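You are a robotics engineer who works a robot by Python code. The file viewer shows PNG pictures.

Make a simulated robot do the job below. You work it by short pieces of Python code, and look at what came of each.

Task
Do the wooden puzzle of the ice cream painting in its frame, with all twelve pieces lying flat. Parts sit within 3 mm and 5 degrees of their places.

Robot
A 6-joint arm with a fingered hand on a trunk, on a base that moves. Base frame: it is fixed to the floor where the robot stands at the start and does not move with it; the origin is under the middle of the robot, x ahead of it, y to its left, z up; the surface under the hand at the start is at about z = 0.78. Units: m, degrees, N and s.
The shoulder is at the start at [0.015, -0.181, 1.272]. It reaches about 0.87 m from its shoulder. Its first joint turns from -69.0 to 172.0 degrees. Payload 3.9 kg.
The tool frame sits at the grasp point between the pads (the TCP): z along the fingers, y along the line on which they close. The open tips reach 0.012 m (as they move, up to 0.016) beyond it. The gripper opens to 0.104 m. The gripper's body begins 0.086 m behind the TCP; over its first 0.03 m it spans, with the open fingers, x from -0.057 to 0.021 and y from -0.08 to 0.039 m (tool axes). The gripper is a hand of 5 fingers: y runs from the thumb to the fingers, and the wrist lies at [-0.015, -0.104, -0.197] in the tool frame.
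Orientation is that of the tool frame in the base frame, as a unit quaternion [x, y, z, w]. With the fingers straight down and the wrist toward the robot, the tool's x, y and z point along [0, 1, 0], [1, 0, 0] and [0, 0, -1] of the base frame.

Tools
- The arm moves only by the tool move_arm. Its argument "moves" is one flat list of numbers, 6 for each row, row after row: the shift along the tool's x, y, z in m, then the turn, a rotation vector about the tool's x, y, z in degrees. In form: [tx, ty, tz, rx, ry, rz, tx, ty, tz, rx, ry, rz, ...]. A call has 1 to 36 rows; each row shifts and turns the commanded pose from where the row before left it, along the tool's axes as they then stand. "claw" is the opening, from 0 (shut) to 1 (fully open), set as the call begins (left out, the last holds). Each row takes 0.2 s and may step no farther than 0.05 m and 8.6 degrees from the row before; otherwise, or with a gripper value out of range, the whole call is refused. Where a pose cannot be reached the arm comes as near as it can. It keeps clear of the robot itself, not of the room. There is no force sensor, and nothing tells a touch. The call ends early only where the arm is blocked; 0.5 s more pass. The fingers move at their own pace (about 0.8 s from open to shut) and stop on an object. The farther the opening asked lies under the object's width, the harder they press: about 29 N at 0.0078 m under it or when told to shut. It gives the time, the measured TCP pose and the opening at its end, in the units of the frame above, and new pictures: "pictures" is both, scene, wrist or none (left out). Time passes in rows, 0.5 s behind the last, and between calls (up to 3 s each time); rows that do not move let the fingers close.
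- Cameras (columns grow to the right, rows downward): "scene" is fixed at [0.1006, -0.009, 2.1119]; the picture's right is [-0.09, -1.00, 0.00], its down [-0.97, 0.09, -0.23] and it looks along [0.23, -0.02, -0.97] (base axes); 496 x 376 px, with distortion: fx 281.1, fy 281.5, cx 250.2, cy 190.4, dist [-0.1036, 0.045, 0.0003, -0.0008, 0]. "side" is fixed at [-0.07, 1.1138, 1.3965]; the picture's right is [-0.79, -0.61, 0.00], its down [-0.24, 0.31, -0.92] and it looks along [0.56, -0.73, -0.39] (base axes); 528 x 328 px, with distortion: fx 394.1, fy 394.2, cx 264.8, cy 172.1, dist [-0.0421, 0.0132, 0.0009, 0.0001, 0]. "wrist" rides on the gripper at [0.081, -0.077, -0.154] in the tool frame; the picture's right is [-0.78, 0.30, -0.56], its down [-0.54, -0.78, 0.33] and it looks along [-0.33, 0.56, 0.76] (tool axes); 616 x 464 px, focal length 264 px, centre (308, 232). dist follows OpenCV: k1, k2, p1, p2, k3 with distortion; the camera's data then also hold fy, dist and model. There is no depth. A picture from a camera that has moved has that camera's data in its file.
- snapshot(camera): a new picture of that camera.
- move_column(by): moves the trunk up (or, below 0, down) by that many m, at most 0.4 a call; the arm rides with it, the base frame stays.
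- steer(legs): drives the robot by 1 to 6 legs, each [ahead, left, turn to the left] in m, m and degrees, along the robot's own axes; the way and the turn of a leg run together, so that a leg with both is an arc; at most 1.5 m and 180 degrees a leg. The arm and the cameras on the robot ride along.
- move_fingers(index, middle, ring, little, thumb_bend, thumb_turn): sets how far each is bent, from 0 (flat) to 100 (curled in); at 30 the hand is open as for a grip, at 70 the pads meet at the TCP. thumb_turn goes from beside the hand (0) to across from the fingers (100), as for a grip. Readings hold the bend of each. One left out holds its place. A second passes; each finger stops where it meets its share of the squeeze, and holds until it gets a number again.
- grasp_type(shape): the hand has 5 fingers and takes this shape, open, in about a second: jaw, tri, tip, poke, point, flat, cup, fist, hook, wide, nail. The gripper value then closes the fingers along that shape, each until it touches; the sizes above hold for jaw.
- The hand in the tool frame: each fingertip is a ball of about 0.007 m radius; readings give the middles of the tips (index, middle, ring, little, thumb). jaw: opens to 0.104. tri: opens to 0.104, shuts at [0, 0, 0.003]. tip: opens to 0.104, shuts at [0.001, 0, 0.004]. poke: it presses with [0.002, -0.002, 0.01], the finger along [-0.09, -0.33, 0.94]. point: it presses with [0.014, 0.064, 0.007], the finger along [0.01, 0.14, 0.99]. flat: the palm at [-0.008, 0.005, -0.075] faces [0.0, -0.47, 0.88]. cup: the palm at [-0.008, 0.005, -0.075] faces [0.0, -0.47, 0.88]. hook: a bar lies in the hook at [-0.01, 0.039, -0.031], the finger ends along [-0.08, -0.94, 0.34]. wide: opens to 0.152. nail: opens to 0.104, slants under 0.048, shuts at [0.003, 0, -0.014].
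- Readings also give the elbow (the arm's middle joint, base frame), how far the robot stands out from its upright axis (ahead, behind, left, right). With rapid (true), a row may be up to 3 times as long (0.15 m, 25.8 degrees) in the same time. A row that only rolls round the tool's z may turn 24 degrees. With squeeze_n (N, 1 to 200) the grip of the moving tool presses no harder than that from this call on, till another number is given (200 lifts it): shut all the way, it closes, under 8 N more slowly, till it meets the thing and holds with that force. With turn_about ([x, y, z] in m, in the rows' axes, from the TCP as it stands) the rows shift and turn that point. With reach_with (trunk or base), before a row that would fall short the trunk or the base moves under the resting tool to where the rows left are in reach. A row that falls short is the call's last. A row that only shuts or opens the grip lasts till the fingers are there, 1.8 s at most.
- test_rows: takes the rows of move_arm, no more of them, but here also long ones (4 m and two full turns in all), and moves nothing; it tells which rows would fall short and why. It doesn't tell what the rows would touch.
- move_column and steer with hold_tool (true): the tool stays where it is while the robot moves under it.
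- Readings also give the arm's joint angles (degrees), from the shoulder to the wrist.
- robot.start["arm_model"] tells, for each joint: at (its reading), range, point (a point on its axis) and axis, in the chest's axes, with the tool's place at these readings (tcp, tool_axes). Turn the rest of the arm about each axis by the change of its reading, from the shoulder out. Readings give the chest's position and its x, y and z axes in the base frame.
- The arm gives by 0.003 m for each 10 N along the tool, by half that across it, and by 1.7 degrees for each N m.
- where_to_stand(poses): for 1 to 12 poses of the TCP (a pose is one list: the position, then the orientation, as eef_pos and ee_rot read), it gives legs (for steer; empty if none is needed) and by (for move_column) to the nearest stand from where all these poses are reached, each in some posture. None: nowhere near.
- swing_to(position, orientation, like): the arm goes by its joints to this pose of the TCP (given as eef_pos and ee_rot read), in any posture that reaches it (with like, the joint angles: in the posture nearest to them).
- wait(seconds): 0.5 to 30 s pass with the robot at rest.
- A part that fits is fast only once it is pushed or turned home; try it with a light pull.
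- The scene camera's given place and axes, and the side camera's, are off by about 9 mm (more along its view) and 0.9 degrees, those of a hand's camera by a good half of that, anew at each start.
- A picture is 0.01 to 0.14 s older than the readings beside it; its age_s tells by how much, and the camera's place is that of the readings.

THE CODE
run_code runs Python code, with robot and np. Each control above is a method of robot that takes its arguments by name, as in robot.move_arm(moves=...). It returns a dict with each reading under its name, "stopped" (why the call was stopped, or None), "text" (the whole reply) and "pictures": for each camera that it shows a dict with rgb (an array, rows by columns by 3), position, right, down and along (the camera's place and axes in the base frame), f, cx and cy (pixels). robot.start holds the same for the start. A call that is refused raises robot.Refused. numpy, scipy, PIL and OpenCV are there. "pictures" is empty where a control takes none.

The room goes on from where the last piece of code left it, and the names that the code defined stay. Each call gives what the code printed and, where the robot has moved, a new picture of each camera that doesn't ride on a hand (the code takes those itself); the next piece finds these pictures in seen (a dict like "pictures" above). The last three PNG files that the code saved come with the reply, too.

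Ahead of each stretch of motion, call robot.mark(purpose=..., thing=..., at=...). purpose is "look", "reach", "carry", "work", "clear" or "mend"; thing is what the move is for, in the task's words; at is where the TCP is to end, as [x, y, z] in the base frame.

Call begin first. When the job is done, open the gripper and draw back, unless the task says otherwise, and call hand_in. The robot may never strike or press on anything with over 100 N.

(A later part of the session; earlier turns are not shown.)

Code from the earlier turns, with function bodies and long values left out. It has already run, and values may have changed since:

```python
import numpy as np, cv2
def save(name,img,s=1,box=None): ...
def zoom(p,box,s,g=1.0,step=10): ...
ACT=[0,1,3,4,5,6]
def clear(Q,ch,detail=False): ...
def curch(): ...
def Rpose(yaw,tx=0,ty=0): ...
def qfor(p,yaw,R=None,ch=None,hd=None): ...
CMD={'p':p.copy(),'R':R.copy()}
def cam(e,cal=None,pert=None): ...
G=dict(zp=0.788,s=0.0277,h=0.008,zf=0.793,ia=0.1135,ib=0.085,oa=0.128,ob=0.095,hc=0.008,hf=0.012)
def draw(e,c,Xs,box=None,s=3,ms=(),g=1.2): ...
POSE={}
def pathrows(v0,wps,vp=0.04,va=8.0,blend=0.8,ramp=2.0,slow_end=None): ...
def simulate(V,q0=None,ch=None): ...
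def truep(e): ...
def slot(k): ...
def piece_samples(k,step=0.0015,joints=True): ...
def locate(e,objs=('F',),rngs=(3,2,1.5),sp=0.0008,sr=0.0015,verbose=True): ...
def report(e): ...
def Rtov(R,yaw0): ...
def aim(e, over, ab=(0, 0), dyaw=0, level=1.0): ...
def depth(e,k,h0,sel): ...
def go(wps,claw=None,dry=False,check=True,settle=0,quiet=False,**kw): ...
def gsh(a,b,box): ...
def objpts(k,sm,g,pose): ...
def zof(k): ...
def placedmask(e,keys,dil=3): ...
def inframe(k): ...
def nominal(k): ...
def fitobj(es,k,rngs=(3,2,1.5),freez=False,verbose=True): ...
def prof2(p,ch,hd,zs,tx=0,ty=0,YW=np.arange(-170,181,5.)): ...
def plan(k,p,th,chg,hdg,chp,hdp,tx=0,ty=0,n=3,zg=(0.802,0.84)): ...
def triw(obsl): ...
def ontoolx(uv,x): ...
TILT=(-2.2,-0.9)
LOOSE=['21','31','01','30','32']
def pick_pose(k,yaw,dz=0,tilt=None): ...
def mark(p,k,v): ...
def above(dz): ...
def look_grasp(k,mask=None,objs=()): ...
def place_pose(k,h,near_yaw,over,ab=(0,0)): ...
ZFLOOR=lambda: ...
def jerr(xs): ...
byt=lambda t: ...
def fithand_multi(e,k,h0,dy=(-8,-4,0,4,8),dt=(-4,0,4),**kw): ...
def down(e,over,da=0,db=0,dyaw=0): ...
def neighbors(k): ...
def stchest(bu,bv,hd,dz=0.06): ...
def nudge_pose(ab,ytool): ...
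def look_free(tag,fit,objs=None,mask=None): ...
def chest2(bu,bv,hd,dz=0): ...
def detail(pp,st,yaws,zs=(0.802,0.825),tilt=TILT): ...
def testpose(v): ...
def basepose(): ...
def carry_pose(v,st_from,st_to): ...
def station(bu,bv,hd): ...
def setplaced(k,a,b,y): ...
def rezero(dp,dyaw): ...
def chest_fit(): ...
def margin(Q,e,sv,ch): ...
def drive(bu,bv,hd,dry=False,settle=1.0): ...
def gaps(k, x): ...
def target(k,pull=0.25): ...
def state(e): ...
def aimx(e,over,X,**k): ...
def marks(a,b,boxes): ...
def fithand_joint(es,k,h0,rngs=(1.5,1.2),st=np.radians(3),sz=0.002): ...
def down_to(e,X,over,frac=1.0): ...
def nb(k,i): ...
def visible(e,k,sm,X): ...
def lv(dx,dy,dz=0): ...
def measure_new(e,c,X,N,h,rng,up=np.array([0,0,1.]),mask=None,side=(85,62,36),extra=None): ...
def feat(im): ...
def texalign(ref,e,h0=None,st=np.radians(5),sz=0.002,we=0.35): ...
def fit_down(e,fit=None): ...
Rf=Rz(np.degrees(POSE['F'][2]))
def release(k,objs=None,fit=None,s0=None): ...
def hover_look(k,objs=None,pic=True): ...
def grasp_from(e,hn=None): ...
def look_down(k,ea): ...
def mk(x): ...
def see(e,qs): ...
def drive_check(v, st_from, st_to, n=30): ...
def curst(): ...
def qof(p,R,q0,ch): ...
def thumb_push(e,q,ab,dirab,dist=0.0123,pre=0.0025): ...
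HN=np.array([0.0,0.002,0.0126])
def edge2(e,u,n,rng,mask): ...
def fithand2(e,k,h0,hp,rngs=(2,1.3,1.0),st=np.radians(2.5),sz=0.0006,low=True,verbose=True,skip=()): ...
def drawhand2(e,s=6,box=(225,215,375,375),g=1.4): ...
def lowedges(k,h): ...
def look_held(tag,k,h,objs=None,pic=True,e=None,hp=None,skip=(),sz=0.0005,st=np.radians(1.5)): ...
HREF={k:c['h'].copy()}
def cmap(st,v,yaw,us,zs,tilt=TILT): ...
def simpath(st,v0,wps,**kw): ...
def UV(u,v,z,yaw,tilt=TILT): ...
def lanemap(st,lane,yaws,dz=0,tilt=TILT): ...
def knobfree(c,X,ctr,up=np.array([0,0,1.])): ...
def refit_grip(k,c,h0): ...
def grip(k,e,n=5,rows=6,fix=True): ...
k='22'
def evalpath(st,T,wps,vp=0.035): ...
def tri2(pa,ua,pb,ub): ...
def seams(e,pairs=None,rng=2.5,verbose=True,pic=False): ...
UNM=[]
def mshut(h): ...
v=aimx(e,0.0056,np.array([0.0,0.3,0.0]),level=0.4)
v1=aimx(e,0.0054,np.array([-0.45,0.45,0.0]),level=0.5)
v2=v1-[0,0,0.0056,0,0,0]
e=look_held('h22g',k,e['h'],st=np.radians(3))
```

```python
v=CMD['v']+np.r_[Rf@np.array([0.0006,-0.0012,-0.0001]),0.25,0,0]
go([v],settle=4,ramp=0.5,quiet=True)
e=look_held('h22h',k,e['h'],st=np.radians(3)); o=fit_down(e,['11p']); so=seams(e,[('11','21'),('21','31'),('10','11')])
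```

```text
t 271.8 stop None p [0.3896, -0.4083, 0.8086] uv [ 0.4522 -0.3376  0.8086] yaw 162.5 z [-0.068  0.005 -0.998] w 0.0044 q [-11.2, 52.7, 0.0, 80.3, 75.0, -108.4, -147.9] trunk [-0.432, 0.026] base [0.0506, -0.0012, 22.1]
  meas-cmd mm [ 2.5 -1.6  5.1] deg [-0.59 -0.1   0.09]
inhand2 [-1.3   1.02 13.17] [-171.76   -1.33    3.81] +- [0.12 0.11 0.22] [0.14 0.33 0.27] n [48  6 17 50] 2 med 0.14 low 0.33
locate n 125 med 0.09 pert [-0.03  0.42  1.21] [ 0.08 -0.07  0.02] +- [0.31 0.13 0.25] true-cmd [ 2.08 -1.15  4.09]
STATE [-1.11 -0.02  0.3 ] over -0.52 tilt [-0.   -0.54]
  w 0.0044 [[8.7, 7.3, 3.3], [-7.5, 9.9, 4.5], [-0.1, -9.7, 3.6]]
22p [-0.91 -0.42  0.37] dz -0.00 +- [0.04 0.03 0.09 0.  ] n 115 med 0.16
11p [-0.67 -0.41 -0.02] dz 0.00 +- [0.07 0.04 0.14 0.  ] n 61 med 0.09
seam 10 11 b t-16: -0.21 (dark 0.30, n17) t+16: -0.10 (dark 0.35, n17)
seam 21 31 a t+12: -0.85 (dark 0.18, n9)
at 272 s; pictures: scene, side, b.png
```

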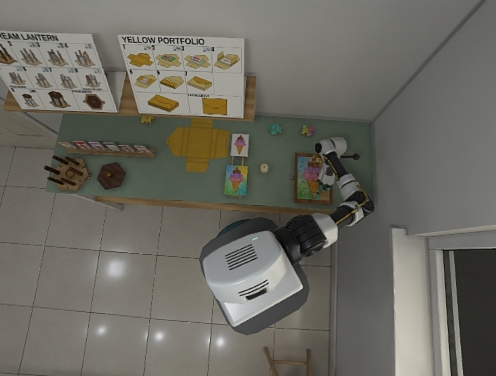

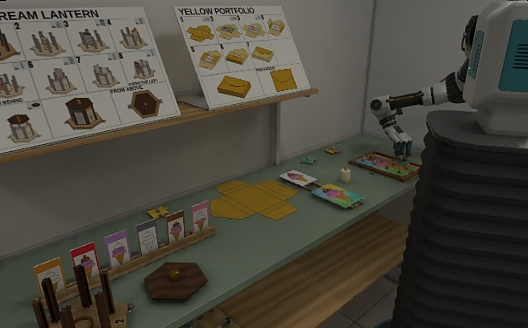

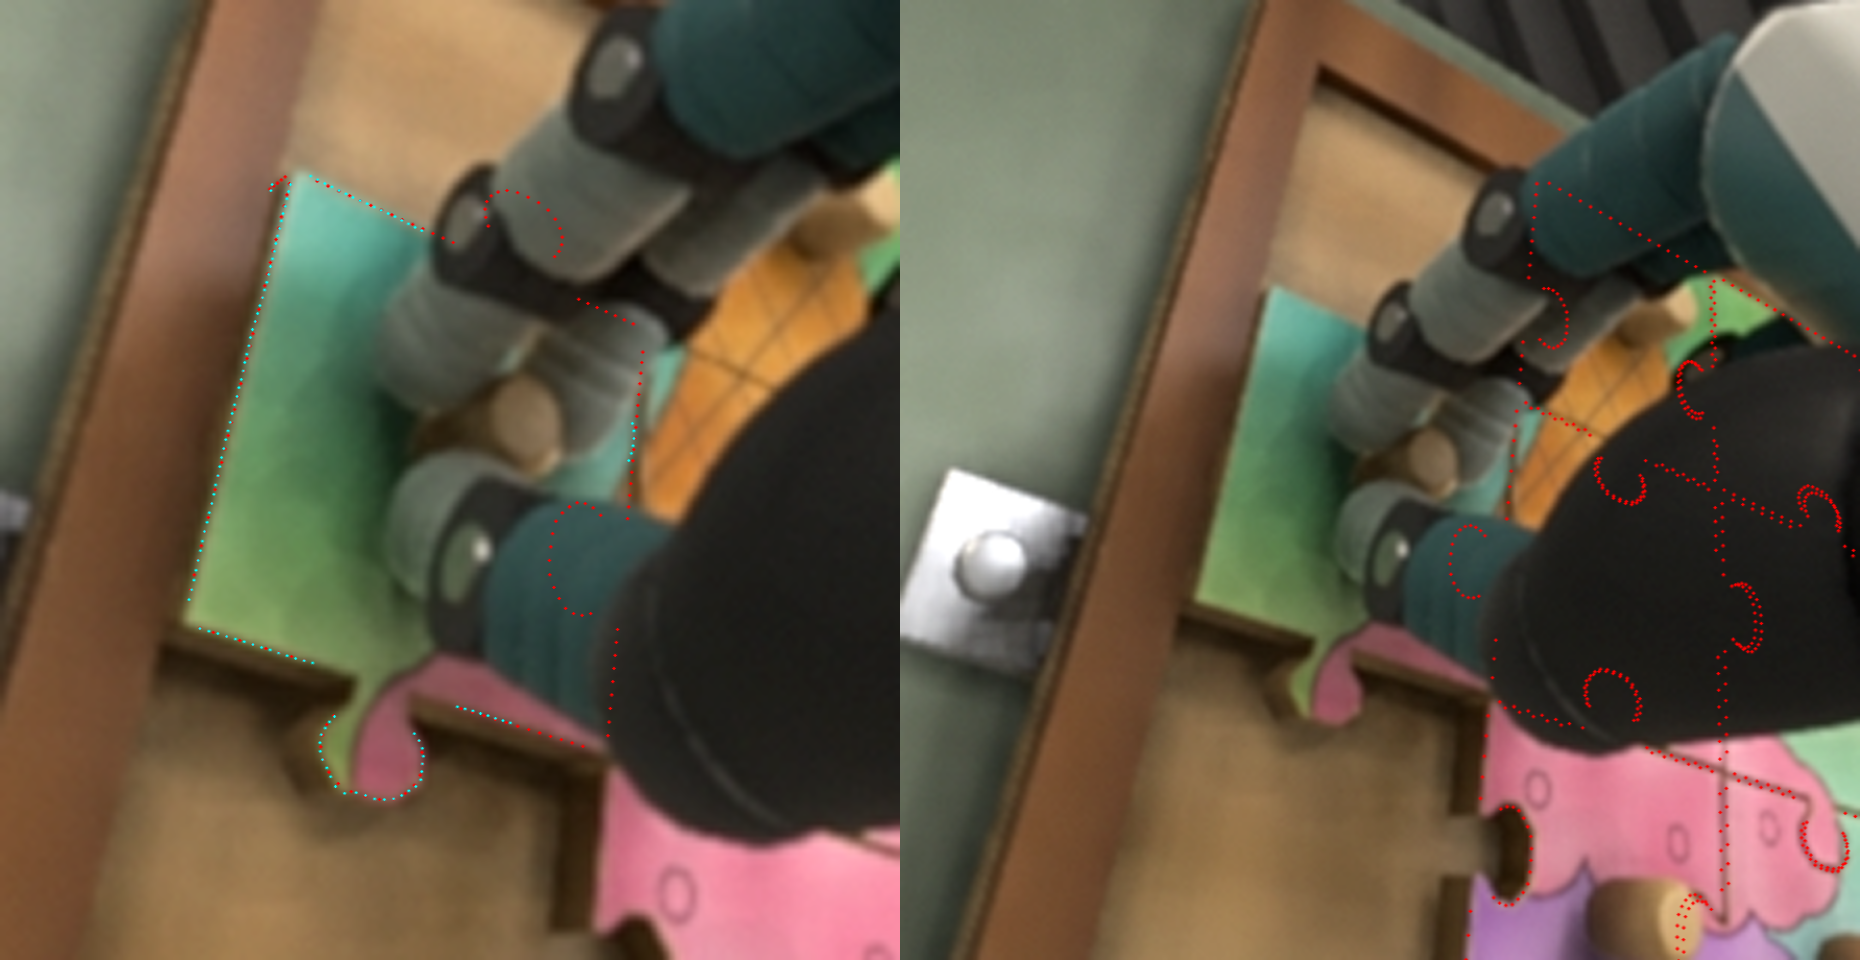

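```python
UNM[:]=[]
setplaced('11p',-0.45,-0.3,0.0); setplaced('21p',-0.6,0.4,-0.3); setplaced('31p',-0.5,0.0,0.0)
eo=release(k,fit=['11p'],s0=o['22p']); so=seams(eo)
ch=curch(); hd=basepose()[1]
for kk in('12','32'):
    for r in plan(kk,POSE[kk],np.degrees(POSE[kk][2]),ch,hd,ch,hd,*TILT,n=4,zg=(0.802,0.825)): print(kk,r)
```

```text
locate n 126 med 0.10 pert [0.02 0.37 1.29] [ 0.07 -0.07  0.03] +- [0.31 0.13 0.25] true-cmd [ 2.09 -1.11  4.43]
22p [-0.77 -0.55  0.48] dz -0.00 +- [0.05 0.03 0.11 0.  ] n 97 med 0.11
11p [-0.62 -0.37  0.04] dz 0.00 +- [0.08 0.04 0.18 0.  ] n 53 med 0.10
seam 10 20 a t-16: -0.71 (dark 0.31, n17) t+9: -0.49 (dark 0.26, n2)
seam 10 11 b t-14: -0.11 (dark 0.40, n14) t+16: -0.10 (dark 0.43, n17)
seam 01 11 a t-16: -0.59 (dark 0.27, n17) t+16: -0.59 (dark 0.28, n17)
seam 21 31 a t+15: -0.66 (dark 0.20, n14)
seam 21 22 b t-9: -0.19 (dark 0.54, n16)
seam 00 10 a t-13: -0.39 (dark 0.42, n18) t+18: -0.31 (dark 0.33, n14)
12 (1.13, -60, 131, 1.13, 1.17, [24.0, 25.0, 0.0, 45.0, -17.0, -62.0, 80.0], [-1.0, 54.0, 0.0, 61.0, 87.0, -100.0, -135.0])
12 (1.05, -55, 136, 1.05, 1.17, [22.0, 26.0, 0.0, 49.0, -15.0, -60.0, 76.0], [1.0, 53.0, 0.0, 60.0, 83.0, -102.0, -138.0])
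12 (1.01, -65, 126, 1.01, 1.18, [27.0, 24.0, 0.0, 42.0, -19.0, -63.0, 84.0], [-3.0, 55.0, 0.0, 61.0, 91.0, -96.0, -131.0])
12 (0.97, -50, 141, 0.97, 1.15, [20.0, 27.0, 0.0, 51.0, -13.0, -57.0, 71.0], [3.0, 51.0, 0.0, 60.0, 79.0, -105.0, -142.0])
32 (0.72, 10, 166, 0.72, 0.74, [19.0, 21.0, 0.0, 64.0, 16.0, -45.0, 4.0], [-29.0, 61.0, 0.0, 94.0, 85.0, -93.0, -144.0])
32 (0.69, 15, 171, 0.69, 0.81, [19.0, 22.0, 0.0, 64.0, 22.0, -46.0, -3.0], [-28.0, 60.0, 0.0, 95.0, 80.0, -96.0, -147.0])
32 (0.66, 20, 176, 0.66, 0.87, [20.0, 24.0, 0.0, 63.0, 28.0, -46.0, -11.0], [-28.0, 58.0, 0.0, 96.0, 76.0, -99.0, -150.0])
32 (0.66, 5, 161, 0.78, 0.66, [19.0, 20.0, 0.0, 64.0, 10.0, -46.0, 12.0], [-30.0, 63.0, 0.0, 93.0, 88.0, -90.0, -142.0])
at 273 s; pictures: scene, side, b.png
```

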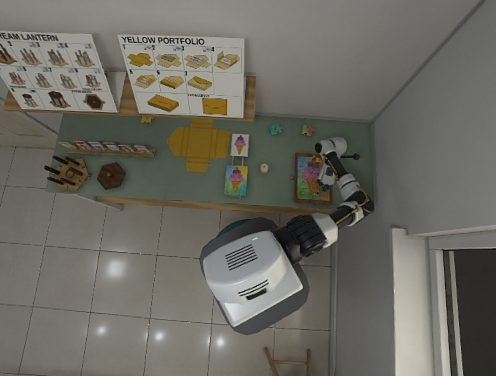

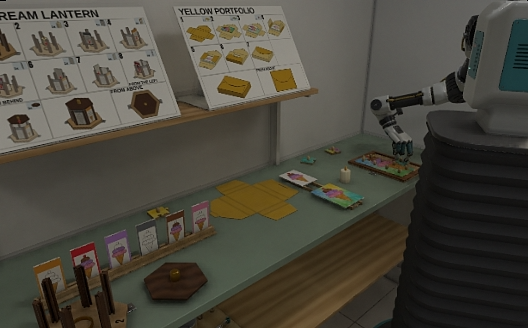

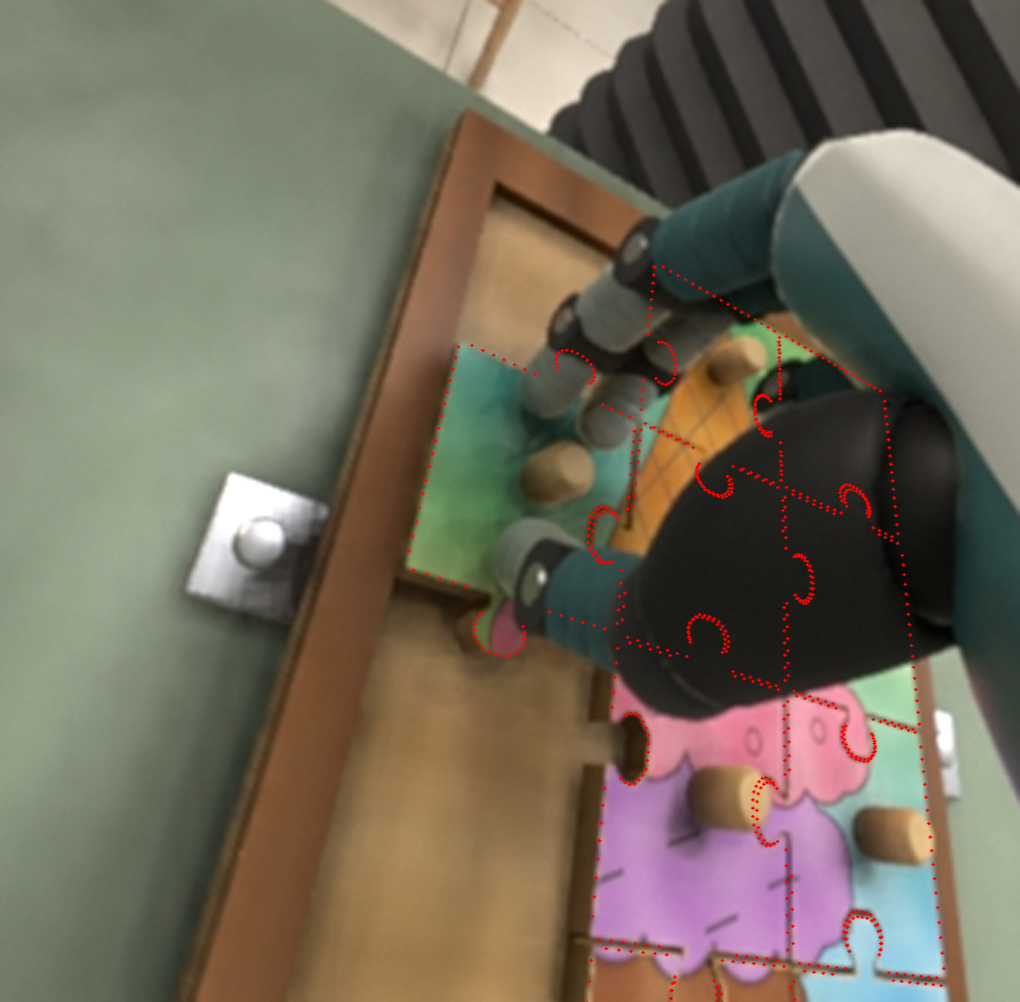

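```python
setplaced('22p',-0.55,-0.5,0.45)
k='32'
def detail2(pp,yaws,zs,tilt=TILT):
    ch=curch(); hd=basepose()[1]
    for y in yaws:
        s=''
        for z in zs:
            q,er,sv=qfor(np.r_[pp[:2],z],y,Rpose(y,*tilt),ch,hd); d=clear(q[None],ch,True)
            s+=' | z%.3f '%z+('UNREACH ' if er>5e-4 else '')+str(q.round(0)[ACT])+' sv %.3f '%sv+' '.join('%s %.3f'%(kk,v[0]) for kk,v in d.items() if v[0]<0.05)
        print('  ',y,s)
detail2(POSE[k],[0,5,10,15],(0.80,0.825)); detail2(slot(k),[156,161,166,171],(0.806,0.84))
OFF=np.array([0.0015,-0.0015,0.0015])
vg=pick_pose(k,10); vh=vg+[0,0,0.024,0,0,0]
for mid in ([UV(0.55,-0.27,0.84,122),UV(0.64,-0.19,0.84,55)],[UV(0.55,-0.25,0.84,120)],[]):
    Q,er,jm,cl=simulate(pathrows(CMD['v'],[above(0.03)]+mid+[vh+[-0.01,0,0.008,0,0,0],vh,vg],blend=0.6)); print(len(Q),er,jm,cl,Q.max(0).round(0),Q.min(0).round(0),np.abs(np.diff(Q,axis=0)).max().round(0))
```

```text
0  | z0.800 [ 19.  19.  63.   5. -46.  19.] sv 0.078 backwall 0.021 | z0.825 [ 18.  20.  69.   6. -51.  20.] sv 0.085 backwall 0.021 bracket 0.049
   5  | z0.800 [ 19.  20.  63.  10. -45.  12.] sv 0.077 backwall 0.019 | z0.825 [ 18.  21.  69.  11. -50.  13.] sv 0.084 backwall 0.019
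   10  | z0.800 [ 19.  21.  64.  16. -45.   4.] sv 0.075 backwall 0.018 | z0.825 [ 18.  22.  69.  17. -50.   6.] sv 0.082 backwall 0.018
   15  | z0.800 [ 19.  22.  63.  22. -45.  -3.] sv 0.072 backwall 0.017 | z0.825 [ 18.  24.  69.  22. -50.  -1.] sv 0.079 backwall 0.017
   156  | z0.806 [ -31.   63.   92.   91.  -88. -140.] sv 0.046  | z0.840 [ -42.   78.   98.  105.  -77. -140.] sv 0.027 
   161  | z0.806 [ -30.   62.   93.   87.  -91. -143.] sv 0.047  | z0.840 [ -40.   76.   99.  100.  -81. -141.] sv 0.029 
   166  | z0.806 [ -29.   60.   94.   83.  -94. -145.] sv 0.048  | z0.840 [ -38.   74.  100.   95.  -84. -143.] sv 0.031 
   171  | z0.806 [ -28.   59.   95.   79.  -97. -148.] sv 0.049  | z0.840 [ -36.   72.  101.   91.  -88. -145.] sv 0.032 
23 1.8441108256094622e-05 6.703690623348564 {'backwall': (0.022, 22)} [ 18.  57.   0.  84.  95. -45.   6.] [ -13.   21.    0.   65.   16. -108. -148.] 12.0
23 1.927691790597902e-05 6.7034834950446225 {'backwall': (0.022, 22)} [ 18.  57.   0.  83.  91. -45.   6.] [ -13.   21.    0.   65.   16. -108. -148.] 10.0
23 1.958959557300082e-05 6.706799285316663 {'backwall': (0.022, 22)} [ 18.  57.   0.  84.  96. -45.   6.] [ -13.   21.    0.   65.   16. -108. -148.] 11.0
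at 273 s; pictures: none, as the robot has not moved
```

```python
vg=pick_pose(k,8); vh=vg+[0,0,0.024,0,0,0]
mark('reach',k,vg)
go([above(0.03),vh+[-0.012,0,0.008,0,0,0],vh],blend=0.6,settle=2,quiet=True)
ea=hover_look(k)
save('c.png',ea['im'].clip(0,255).astype(np.uint8),2)
```

```text
t 278.9 stop None p [0.7009, -0.1979, 0.8273] uv [ 0.7241 -0.0782  0.8273] yaw 8.2 z [ 0.047 -0.019 -0.999] w 0.0235 q [16.5, 21.9, 0.0, 72.0, 13.2, -50.7, 9.7] trunk [-0.432, 0.026] base [0.0506, -0.0012, 22.1]
  meas-cmd mm [ 1.1 -0.2  3.8] deg [-0.53 -0.37  0.18]
inhand [-2.18  1.58 38.9 ] [-173.59    1.15    2.49] +- [0.15 0.14 0.37] [0.12 0.2  0.28] n [36 21 36 50] med 0.08
moved from expected [-2.1  2.6  2.7] -0.3
at 279 s; pictures: scene, side, b.png, c.png
```

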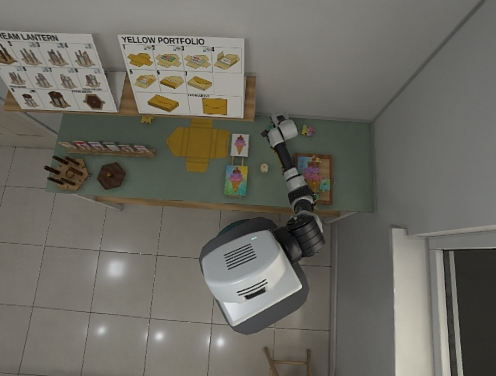

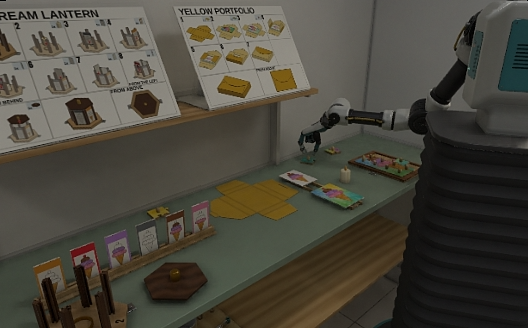

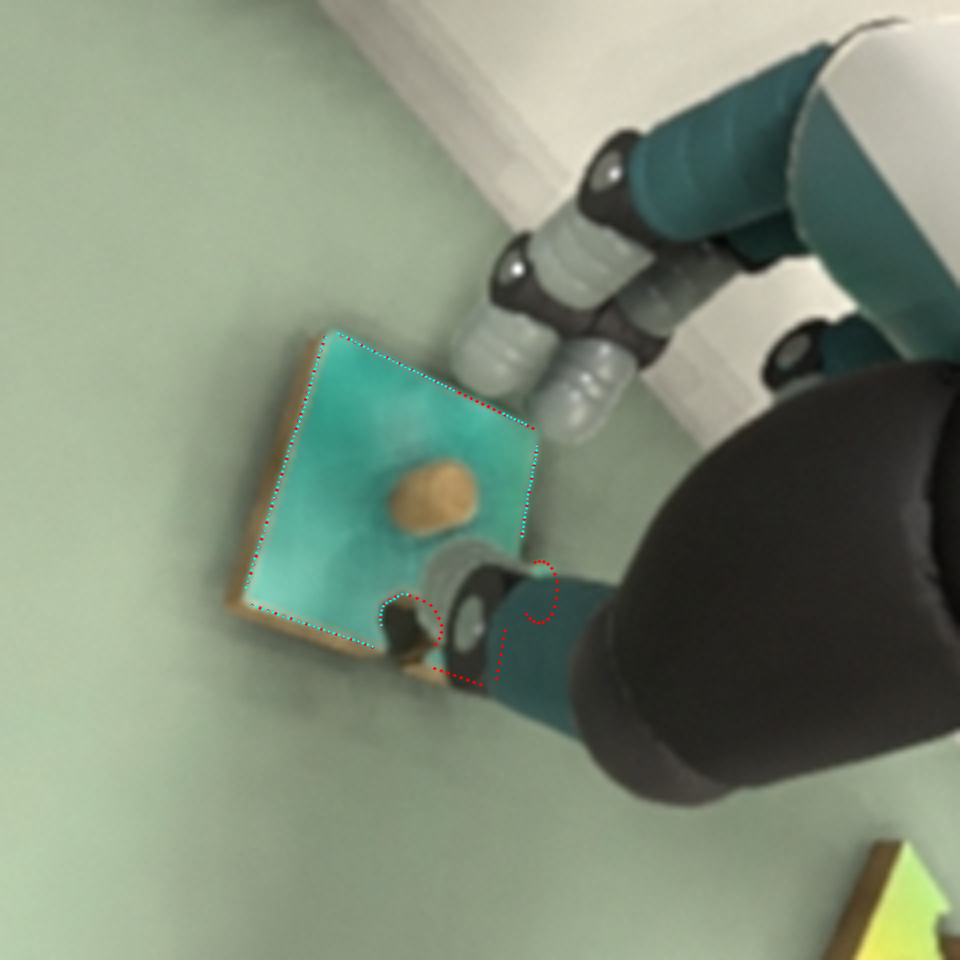

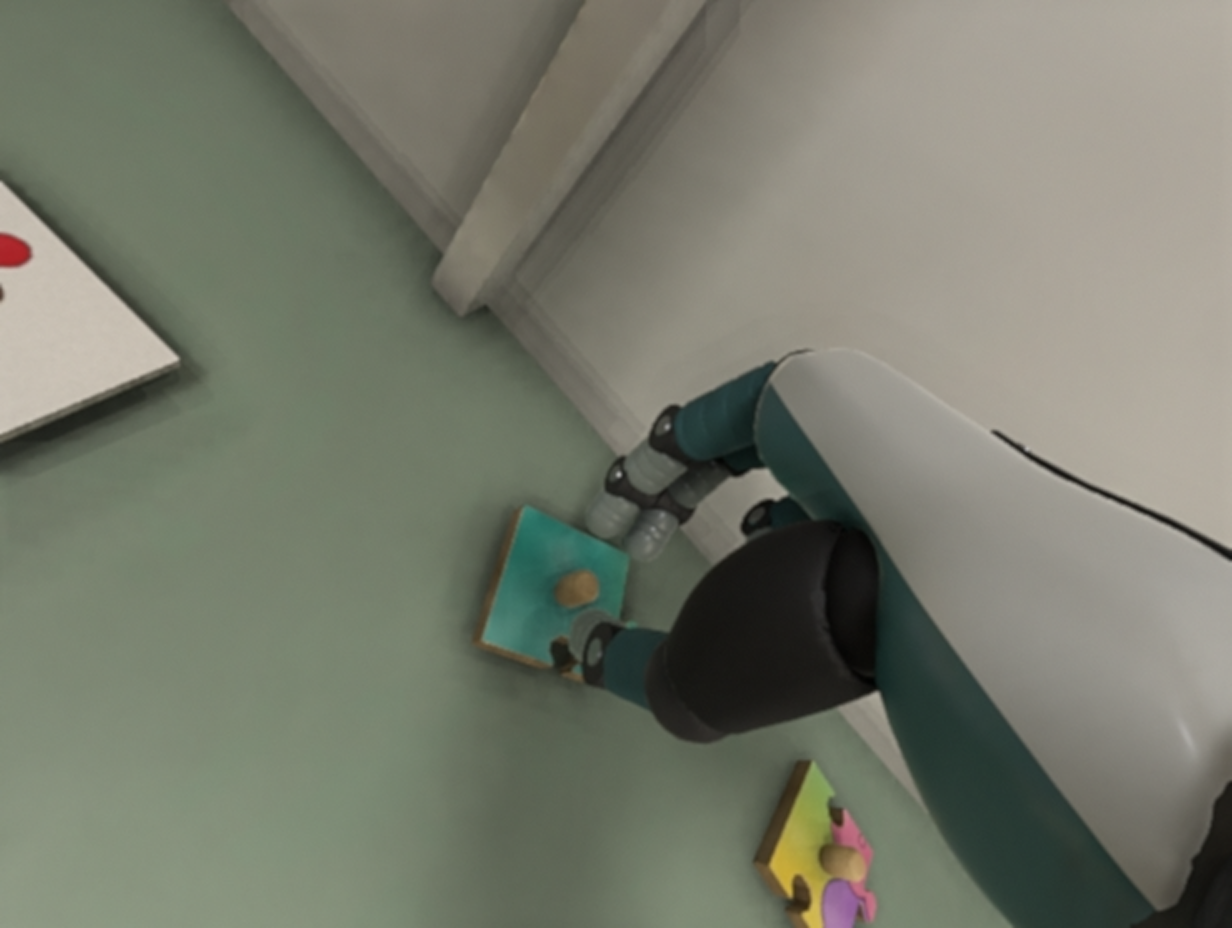

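```python
v=grasp_from(ea)
go([v],settle=2,vp=0.015,quiet=True)
eg=look_down(k,ea)
if np.abs(eg['h'][:3]-HN).max()<0.0025: c=grip(k,eg,5)
```

```text
t 280.2 stop None p [0.7026, -0.2017, 0.8033] uv [ 0.7264 -0.0817  0.8033] yaw 8.2 z [ 0.047 -0.019 -0.999] w 0.0234 q [17.7, 21.1, 0.0, 66.0, 13.4, -45.9, 8.0] trunk [-0.432, 0.026] base [0.0506, -0.0012, 22.1]
  meas-cmd mm [ 1.6 -1.3  6. ] deg [-0.53 -0.37  0.18]
inhand [ 0.6   2.66 14.37] [-173.73    1.36    2.72] +- [0.16 0.16 0.37] [0.12 0.19 0.32] n [21 19 17 50] med 0.08
  knob off aim [0.6 0.7 1.8]
width 0.0082 [[0.0089, 0.0122, 0.0039], [-0.0089, 0.0119, 0.0044], [0.0004, -0.0068, 0.0012]]
inhand2 [-0.08  6.05 13.82] [-174.47    1.72    2.33] +- [0.2  0.23 0.46] [0.2  0.51 0.42] n [31  0 15 50] 1 med 0.09 low 0.82
at 282 s; pictures: scene, side, b.png
```

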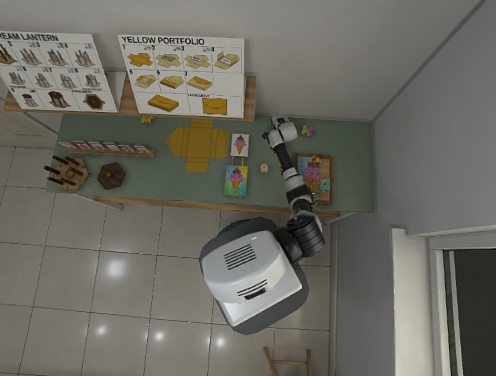

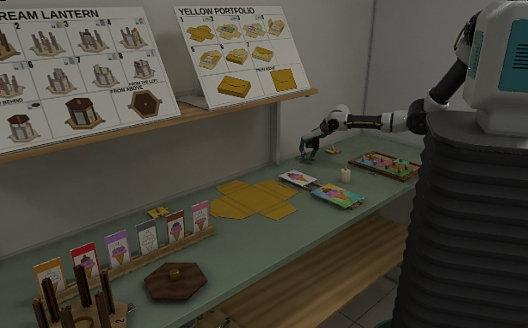

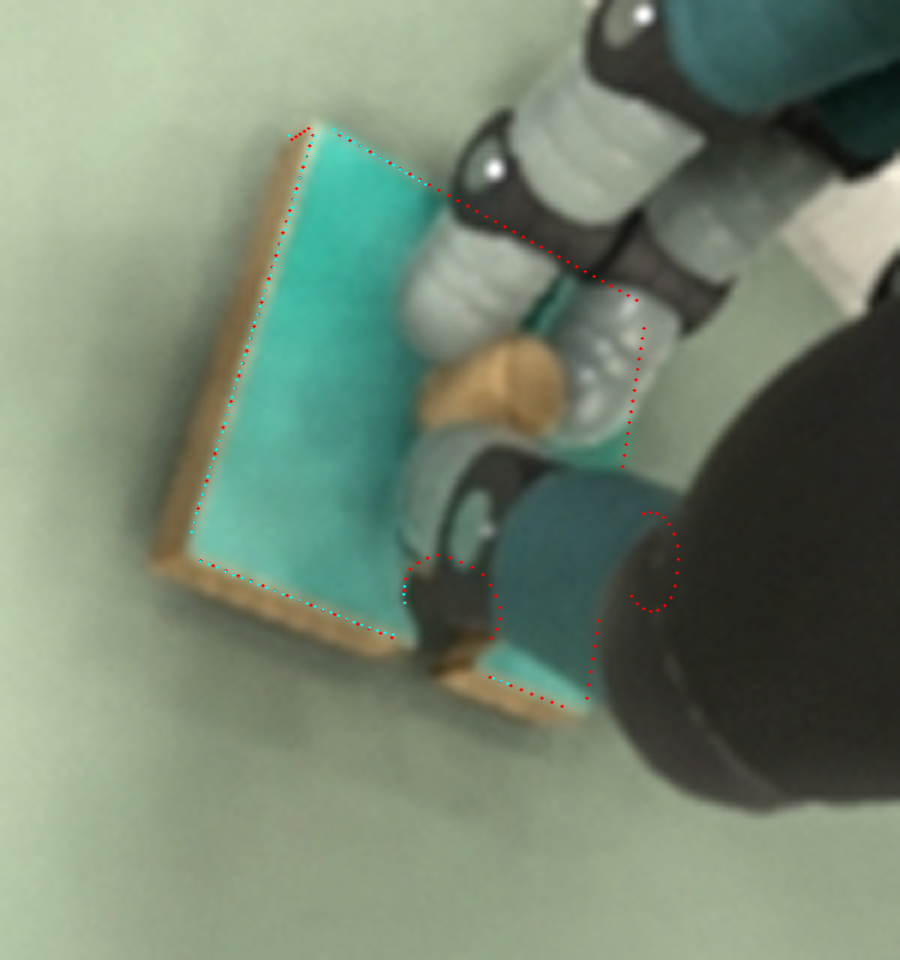

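```python
LOOSE.remove(k)
UNM[:]=[[(325,287),(334,284),(334,293),(324,292)],[(318,329),(326,329),(326,338),(316,336)]]
c['mask']=mshut(c['h']); fithand2(c,k,c['h'],np.r_[c['h'][:2],0.0131,c['h'][3],eg['h'][4:]],rngs=(1.5,1.2,1.0),sz=0.0007,st=np.radians(1.0)); HREF[k]=c['h'].copy()
OFF=np.array([0.0025,-0.001,0.004])
vp=place_pose(k,c['h'],165,0.029); vq=place_pose(k,c['h'],165,0.0); print(vp)
WP=[above(0.04)+[-0.01,0,0,0,0,0],UV(0.55,-0.23,0.838,115),vp+[0,0,0.003,0,0,0],vp]
Q,er,jm,cl=simulate(pathrows(CMD['v'],WP+[vq],blend=0.6)); print(er,jm,cl,Q.max(0).round(0),Q.min(0).round(0),np.abs(np.diff(Q,axis=0)).max().round(0))
assert er<1e-3 and Q[:,1].max()<77 and min([x[0] for kk,x in cl.items() if kk!='self']+[1])>0.017
mark('carry',k,vq)
go(WP,blend=0.6,settle=3,quiet=True)
e=look_held('h32a',k,c['h'],st=np.radians(3)); OFF=truep(e)-CMD['p']; o=see(e,['22p','11p','31p']); so=seams(e)
```

```text
inhand2 [-0.12  6.03 13.71] [-174.53    1.3     2.33] +- [0.16 0.15 0.33] [0.14 0.27 0.32] n [39  8 16 50] 0 med 0.09 low nan
[  0.33923866  -0.39859871   0.8334495  165.15250194  -2.33050287  -1.30192432]
1.7483184747598776e-05 18.413433655444678 {'backwall': (0.023, 0)} [ 17.  70.   0.  97.  94. -47.  10.] [ -33.   21.    0.   67.   14.  -97. -146.] 10.0
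t 287.9 stop None p [0.3417, -0.3985, 0.839] uv [ 0.4034 -0.3359  0.839 ] yaw 165.2 z [-0.032  0.018 -0.999] w 0.0069 q [-36.7, 73.5, 0.0, 99.6, 95.5, -85.2, -141.8] trunk [-0.432, 0.026] base [0.0506, -0.0012, 22.1]
  meas-cmd mm [2.5 0.1 5.6] deg [-0.8  -0.1   0.07]
inhand2 [-0.67  5.78 14.21] [-172.23    2.27    2.07] +- [0.16 0.17 0.47] [0.22 0.7  0.44] n [37  1 16 50] 3 med 0.14 low 0.98
locate n 79 med 0.10 pert [0.91 0.5  0.74] [ 0.06 -0.01 -0.03] +- [0.23 0.11 0.28] true-cmd [ 3.84 -0.71  4.72]
STATE [1.51 0.66 2.4 ] over 29.20 tilt [0.33 1.56]
  w 0.0069 [[8.1, 13.1, 2.9], [-8.9, 11.9, 4.4], [-0.4, -6.0, 3.0]]
22p [-0.16 -0.5   0.62] dz -0.00 +- [0.02 0.03 0.05 0.  ] n 140 med 0.07
11p [-0.23 -0.14  0.4 ] dz 0.00 +- [0.18 0.2  0.55 0.  ] n 23 med 0.05
31p [-1.07 -0.01 -5.68] dz -0.00 +- [2.62 9.66 5.42 0.  ] n 8 med 0.04
seam 10 20 a t-16: -0.13 (dark 0.35, n17) t+16: 0.19 (dark 0.28, n17)
seam 10 11 b t-19: 0.19 (dark 0.39, n11)
seam 11 21 a t-16: -0.12 (dark 0.35, n17) t+16: -0.17 (dark 0.42, n17)
seam 21 31 a t-11: -0.40 (dark 0.19, n5) t+16: -0.38 (dark 0.15, n17)
seam 21 22 b t-13: -0.00 (dark 0.64, n23) t+19: 0.16 (dark 0.52, n11)
seam 20 30 a t-19: -0.36 (dark 0.24, n11) t+5: -0.26 (dark 0.31, n6)
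seam 20 21 b t-15: -1.66 (dark 0.20, n9) t+14: 0.60 (dark 0.21, n18)
at 288 s; pictures: scene, side, b.png
```

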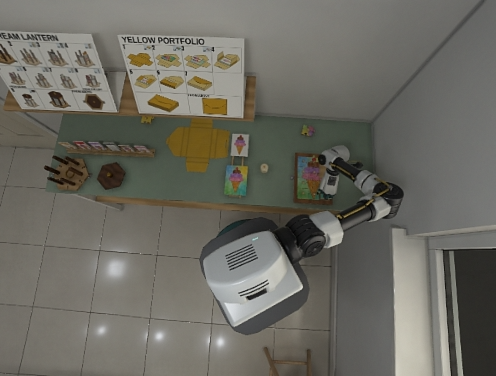

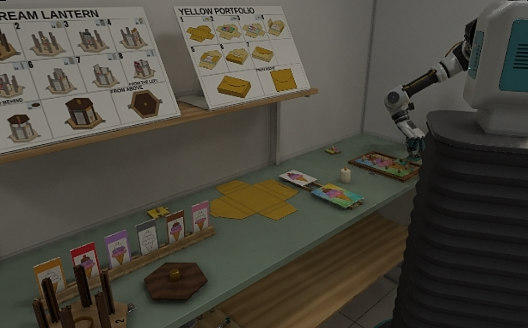

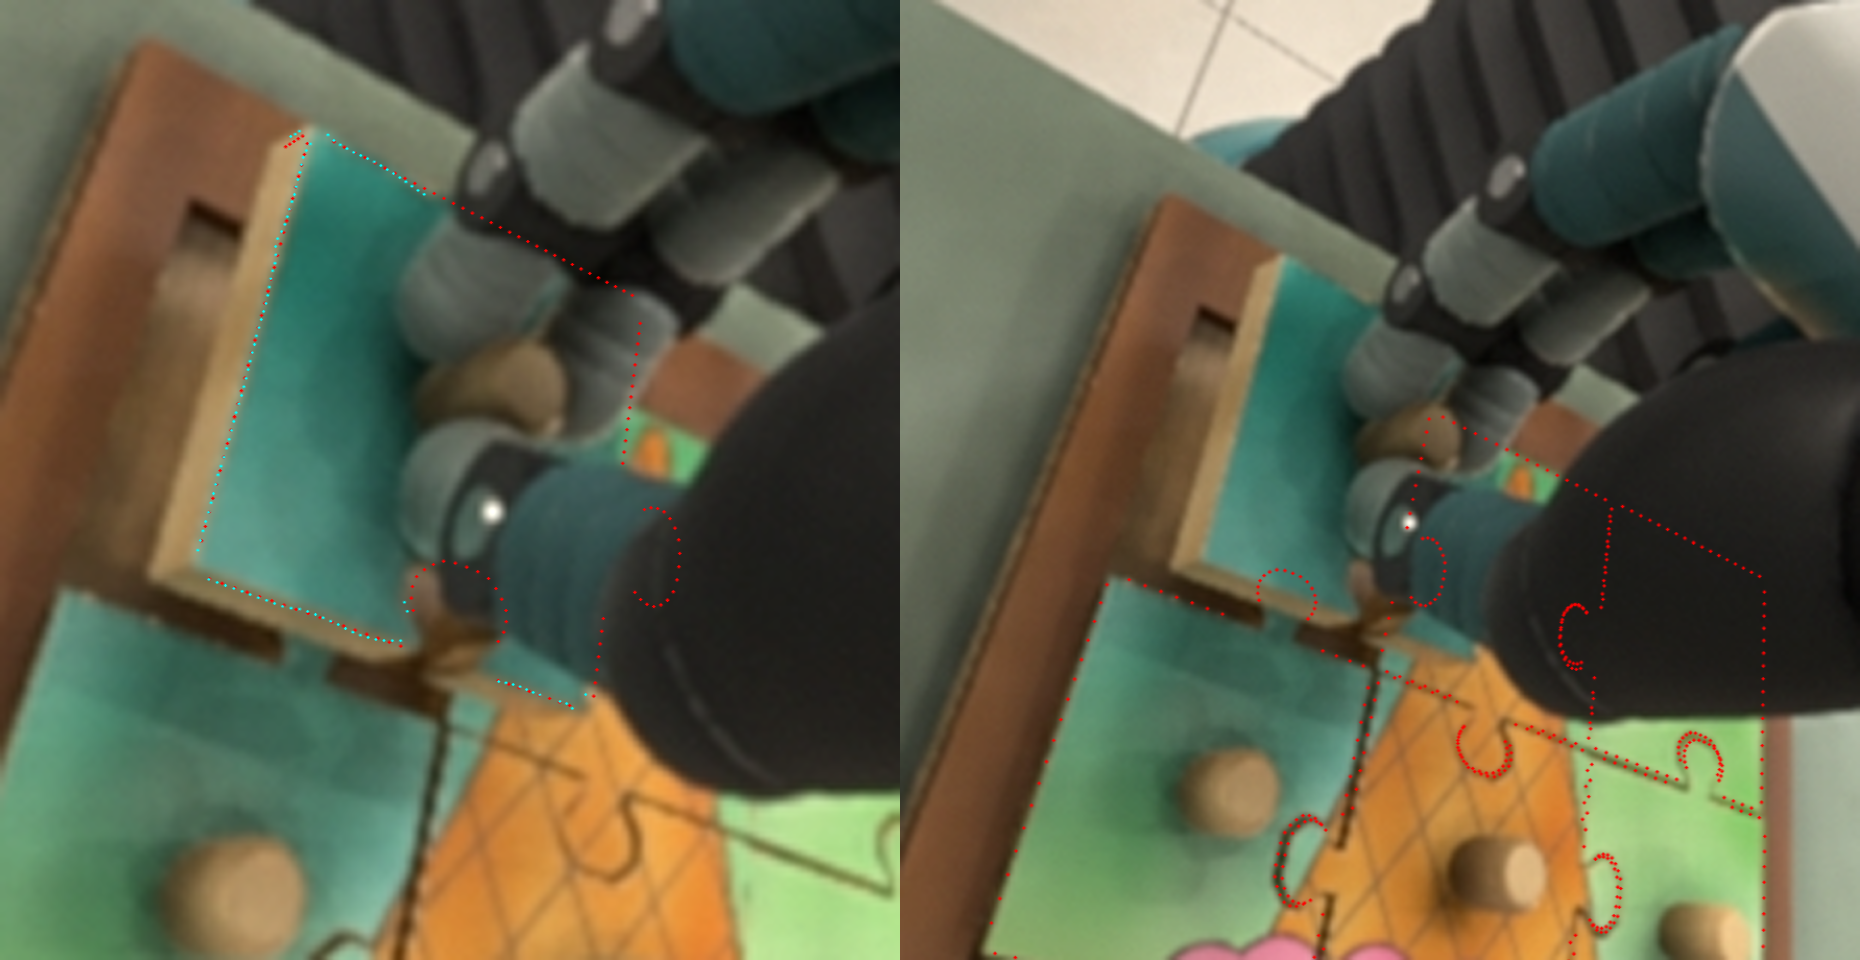

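```python
setplaced('22p',-0.3,-0.5,0.55); setplaced('21p',-0.5,0.5,0.0); setplaced('31p',-0.45,0.0,0.0); setplaced('11p',-0.3,-0.25,0.2)
locate(e,['F','22p']); print(state(e))
im=e['im'].clip(0,255).astype(np.uint8)
save('c.png',np.hstack([zoom(im,(285,315,345,385),14,1.2,10),draw(e,cam(e),[objpts(q,piece_samples(q[:2],0.002),G,POSE[q])[0] for q in ('31p','21p','22p')],(285,315,345,385),14,g=1.2)]))
save('d.png',draw(e,cam(e),[objpts(q,piece_samples(q[:2],0.002),G,POSE[q])[0] for q in ('31p',)],(318,270,352,304),20,g=1.2))
```

```text
locate n 170 med 0.09 pert [0.74 0.54 0.75] [ 0.04 -0.07 -0.07] +- [0.06 0.06 0.13] true-cmd [ 3.67 -0.67  4.73]
(array([1.36713737, 0.67314613, 2.37088355]), np.float64(29.202493525850027), array([0.27169808, 1.56942621]))
at 288 s; pictures: c.png, d.png
```

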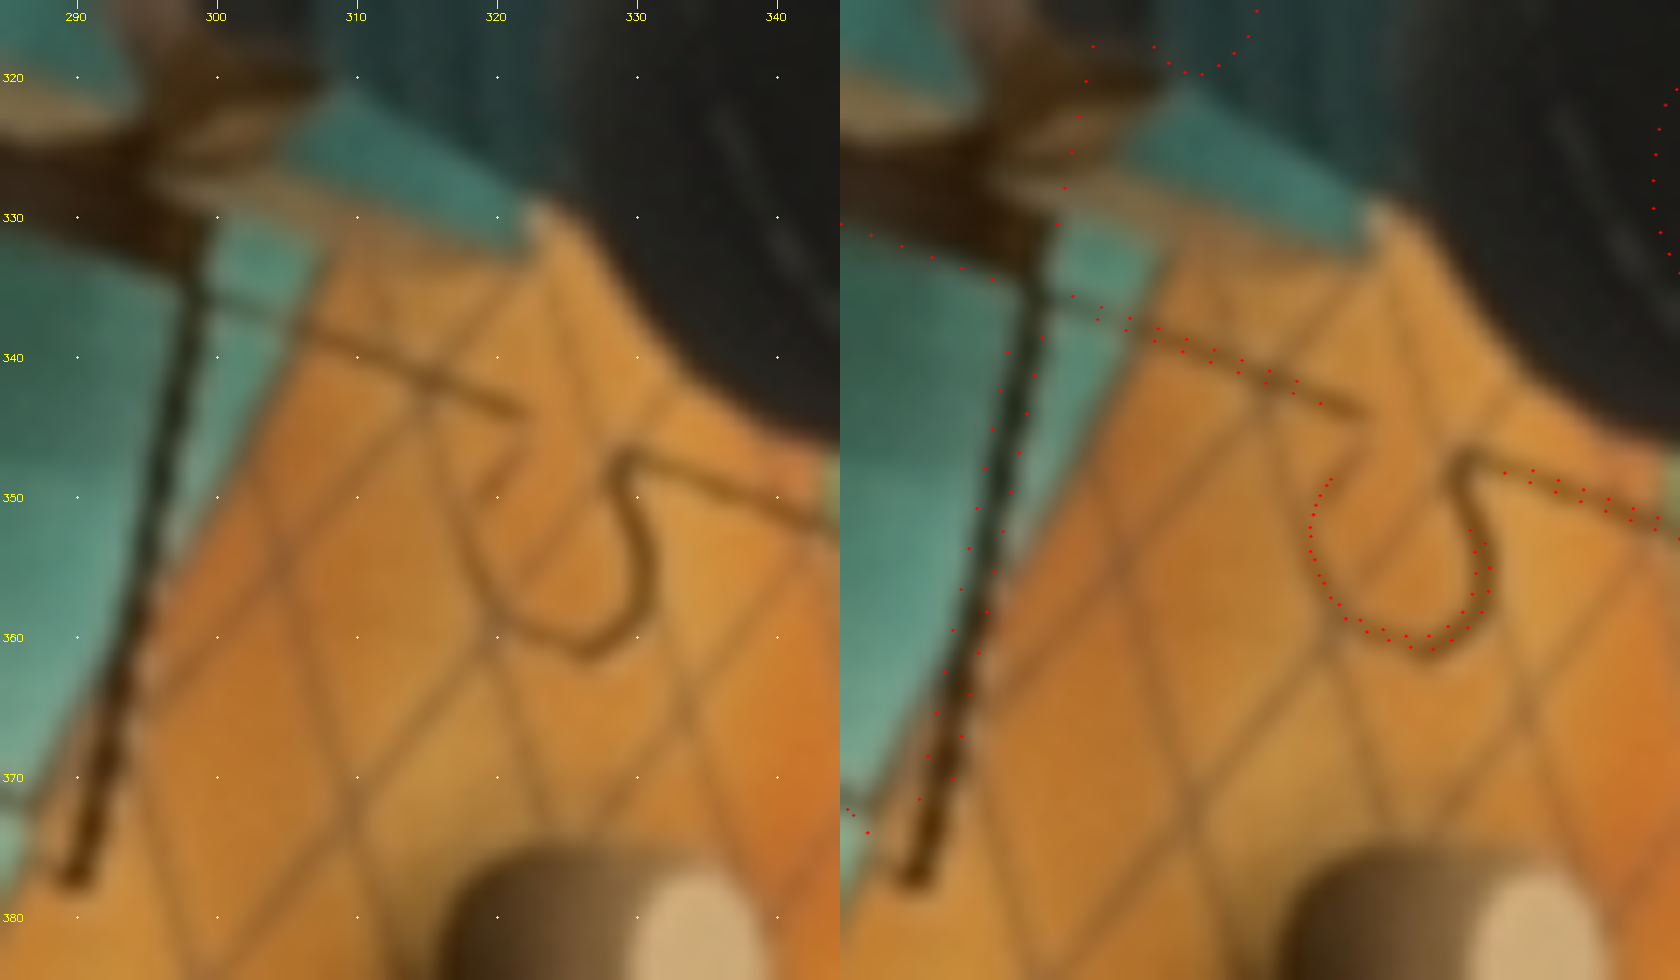

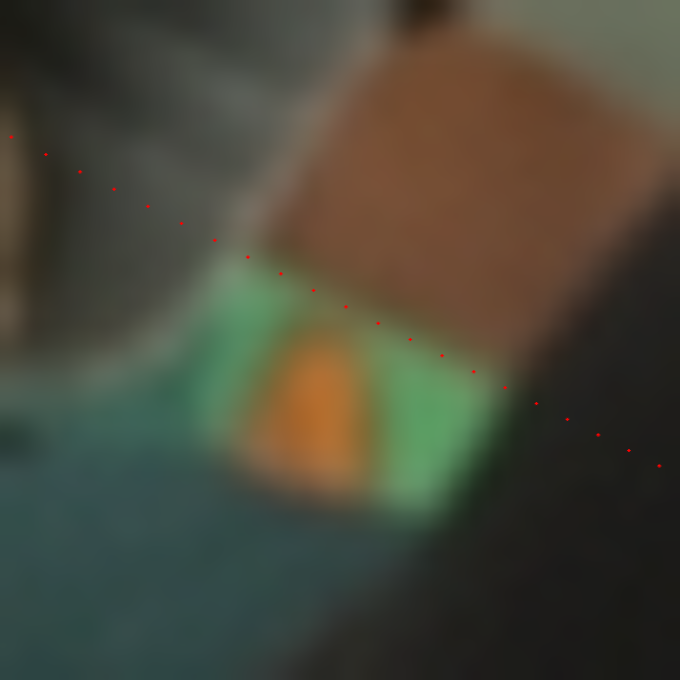

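```python
setplaced('31p',-0.6,0.1,0.0)
X=target(k); X1=np.array([-0.5,-0.37,-0.05]); print(gaps(k,X1))
v1=aimx(e,0.017,X1,level=0.6); v2=aimx(e,0.0106,X1,level=0.6)
go([v1,v2],settle=3,vp=0.012,va=3,quiet=True)
OBJ=['F','22p']
e=look_held('h32b',k,e['h'],st=np.radians(2),objs=OBJ); so=seams(e,[('21','31'),('21','22'),('11','21')])
```

```text
target [-0.15 -0.25  0.01] min gap 0.19
{(0, -26.6): np.float64(1.2785545486182797), (0, 26.6): np.float64(0.7214454513816791), (0, 'j'): np.float64(0.3501271081792148), (1, -26.6): np.float64(1.2932128790515538), (1, 26.6): np.float64(1.2467871209485044), (1, 'j'): np.float64(0.30761991153644413), (2, -26.6): np.float64(-0.056787120948475434), (2, 26.6): np.float64(-0.1032128790515246), (3, -26.6): np.float64(0.25321287905152456), (3, 26.6): np.float64(0.2067871209484754)}
t 289.4 stop None p [0.3397, -0.4008, 0.8197] uv [ 0.4018 -0.3385  0.8197] yaw 163.3 z [-0.022  0.043 -0.999] w 0.0069 q [-33.9, 68.3, 0.0, 96.2, 92.4, -87.1, -143.4] trunk [-0.432, 0.026] base [0.0506, -0.0012, 22.1]
  meas-cmd mm [ 2.7 -0.8  4.9] deg [-0.33 -0.24  0.49]
inhand2 [-0.2   5.77 14.18] [-172.74    3.7     2.09] +- [0.14 0.15 0.3 ] [0.15 0.25 0.33] n [41  6 16 50] 5 med 0.07 low 0.22
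locate n 130 med 0.09 pert [ 1.44 -0.32  1.53] [ 0.03 -0.06  0.02] +- [0.06 0.07 0.11] true-cmd [ 3.65 -0.7   4.94]
STATE [-0.52 -1.05 -0.12] over 10.81 tilt [0.04 1.66]
  w 0.0069 [[8.1, 13.1, 2.9], [-8.9, 11.9, 4.4], [-0.4, -6.0, 3.0]]
seam 11 21 a t-16: -0.17 (dark 0.33, n17) t+16: -0.31 (dark 0.36, n17)
seam 21 31 a t+16: -0.43 (dark 0.13, n5)
seam 21 22 b t-13: -0.00 (dark 0.67, n23) t+19: 0.16 (dark 0.57, n11)
at 289 s; pictures: scene, side, b.png
```

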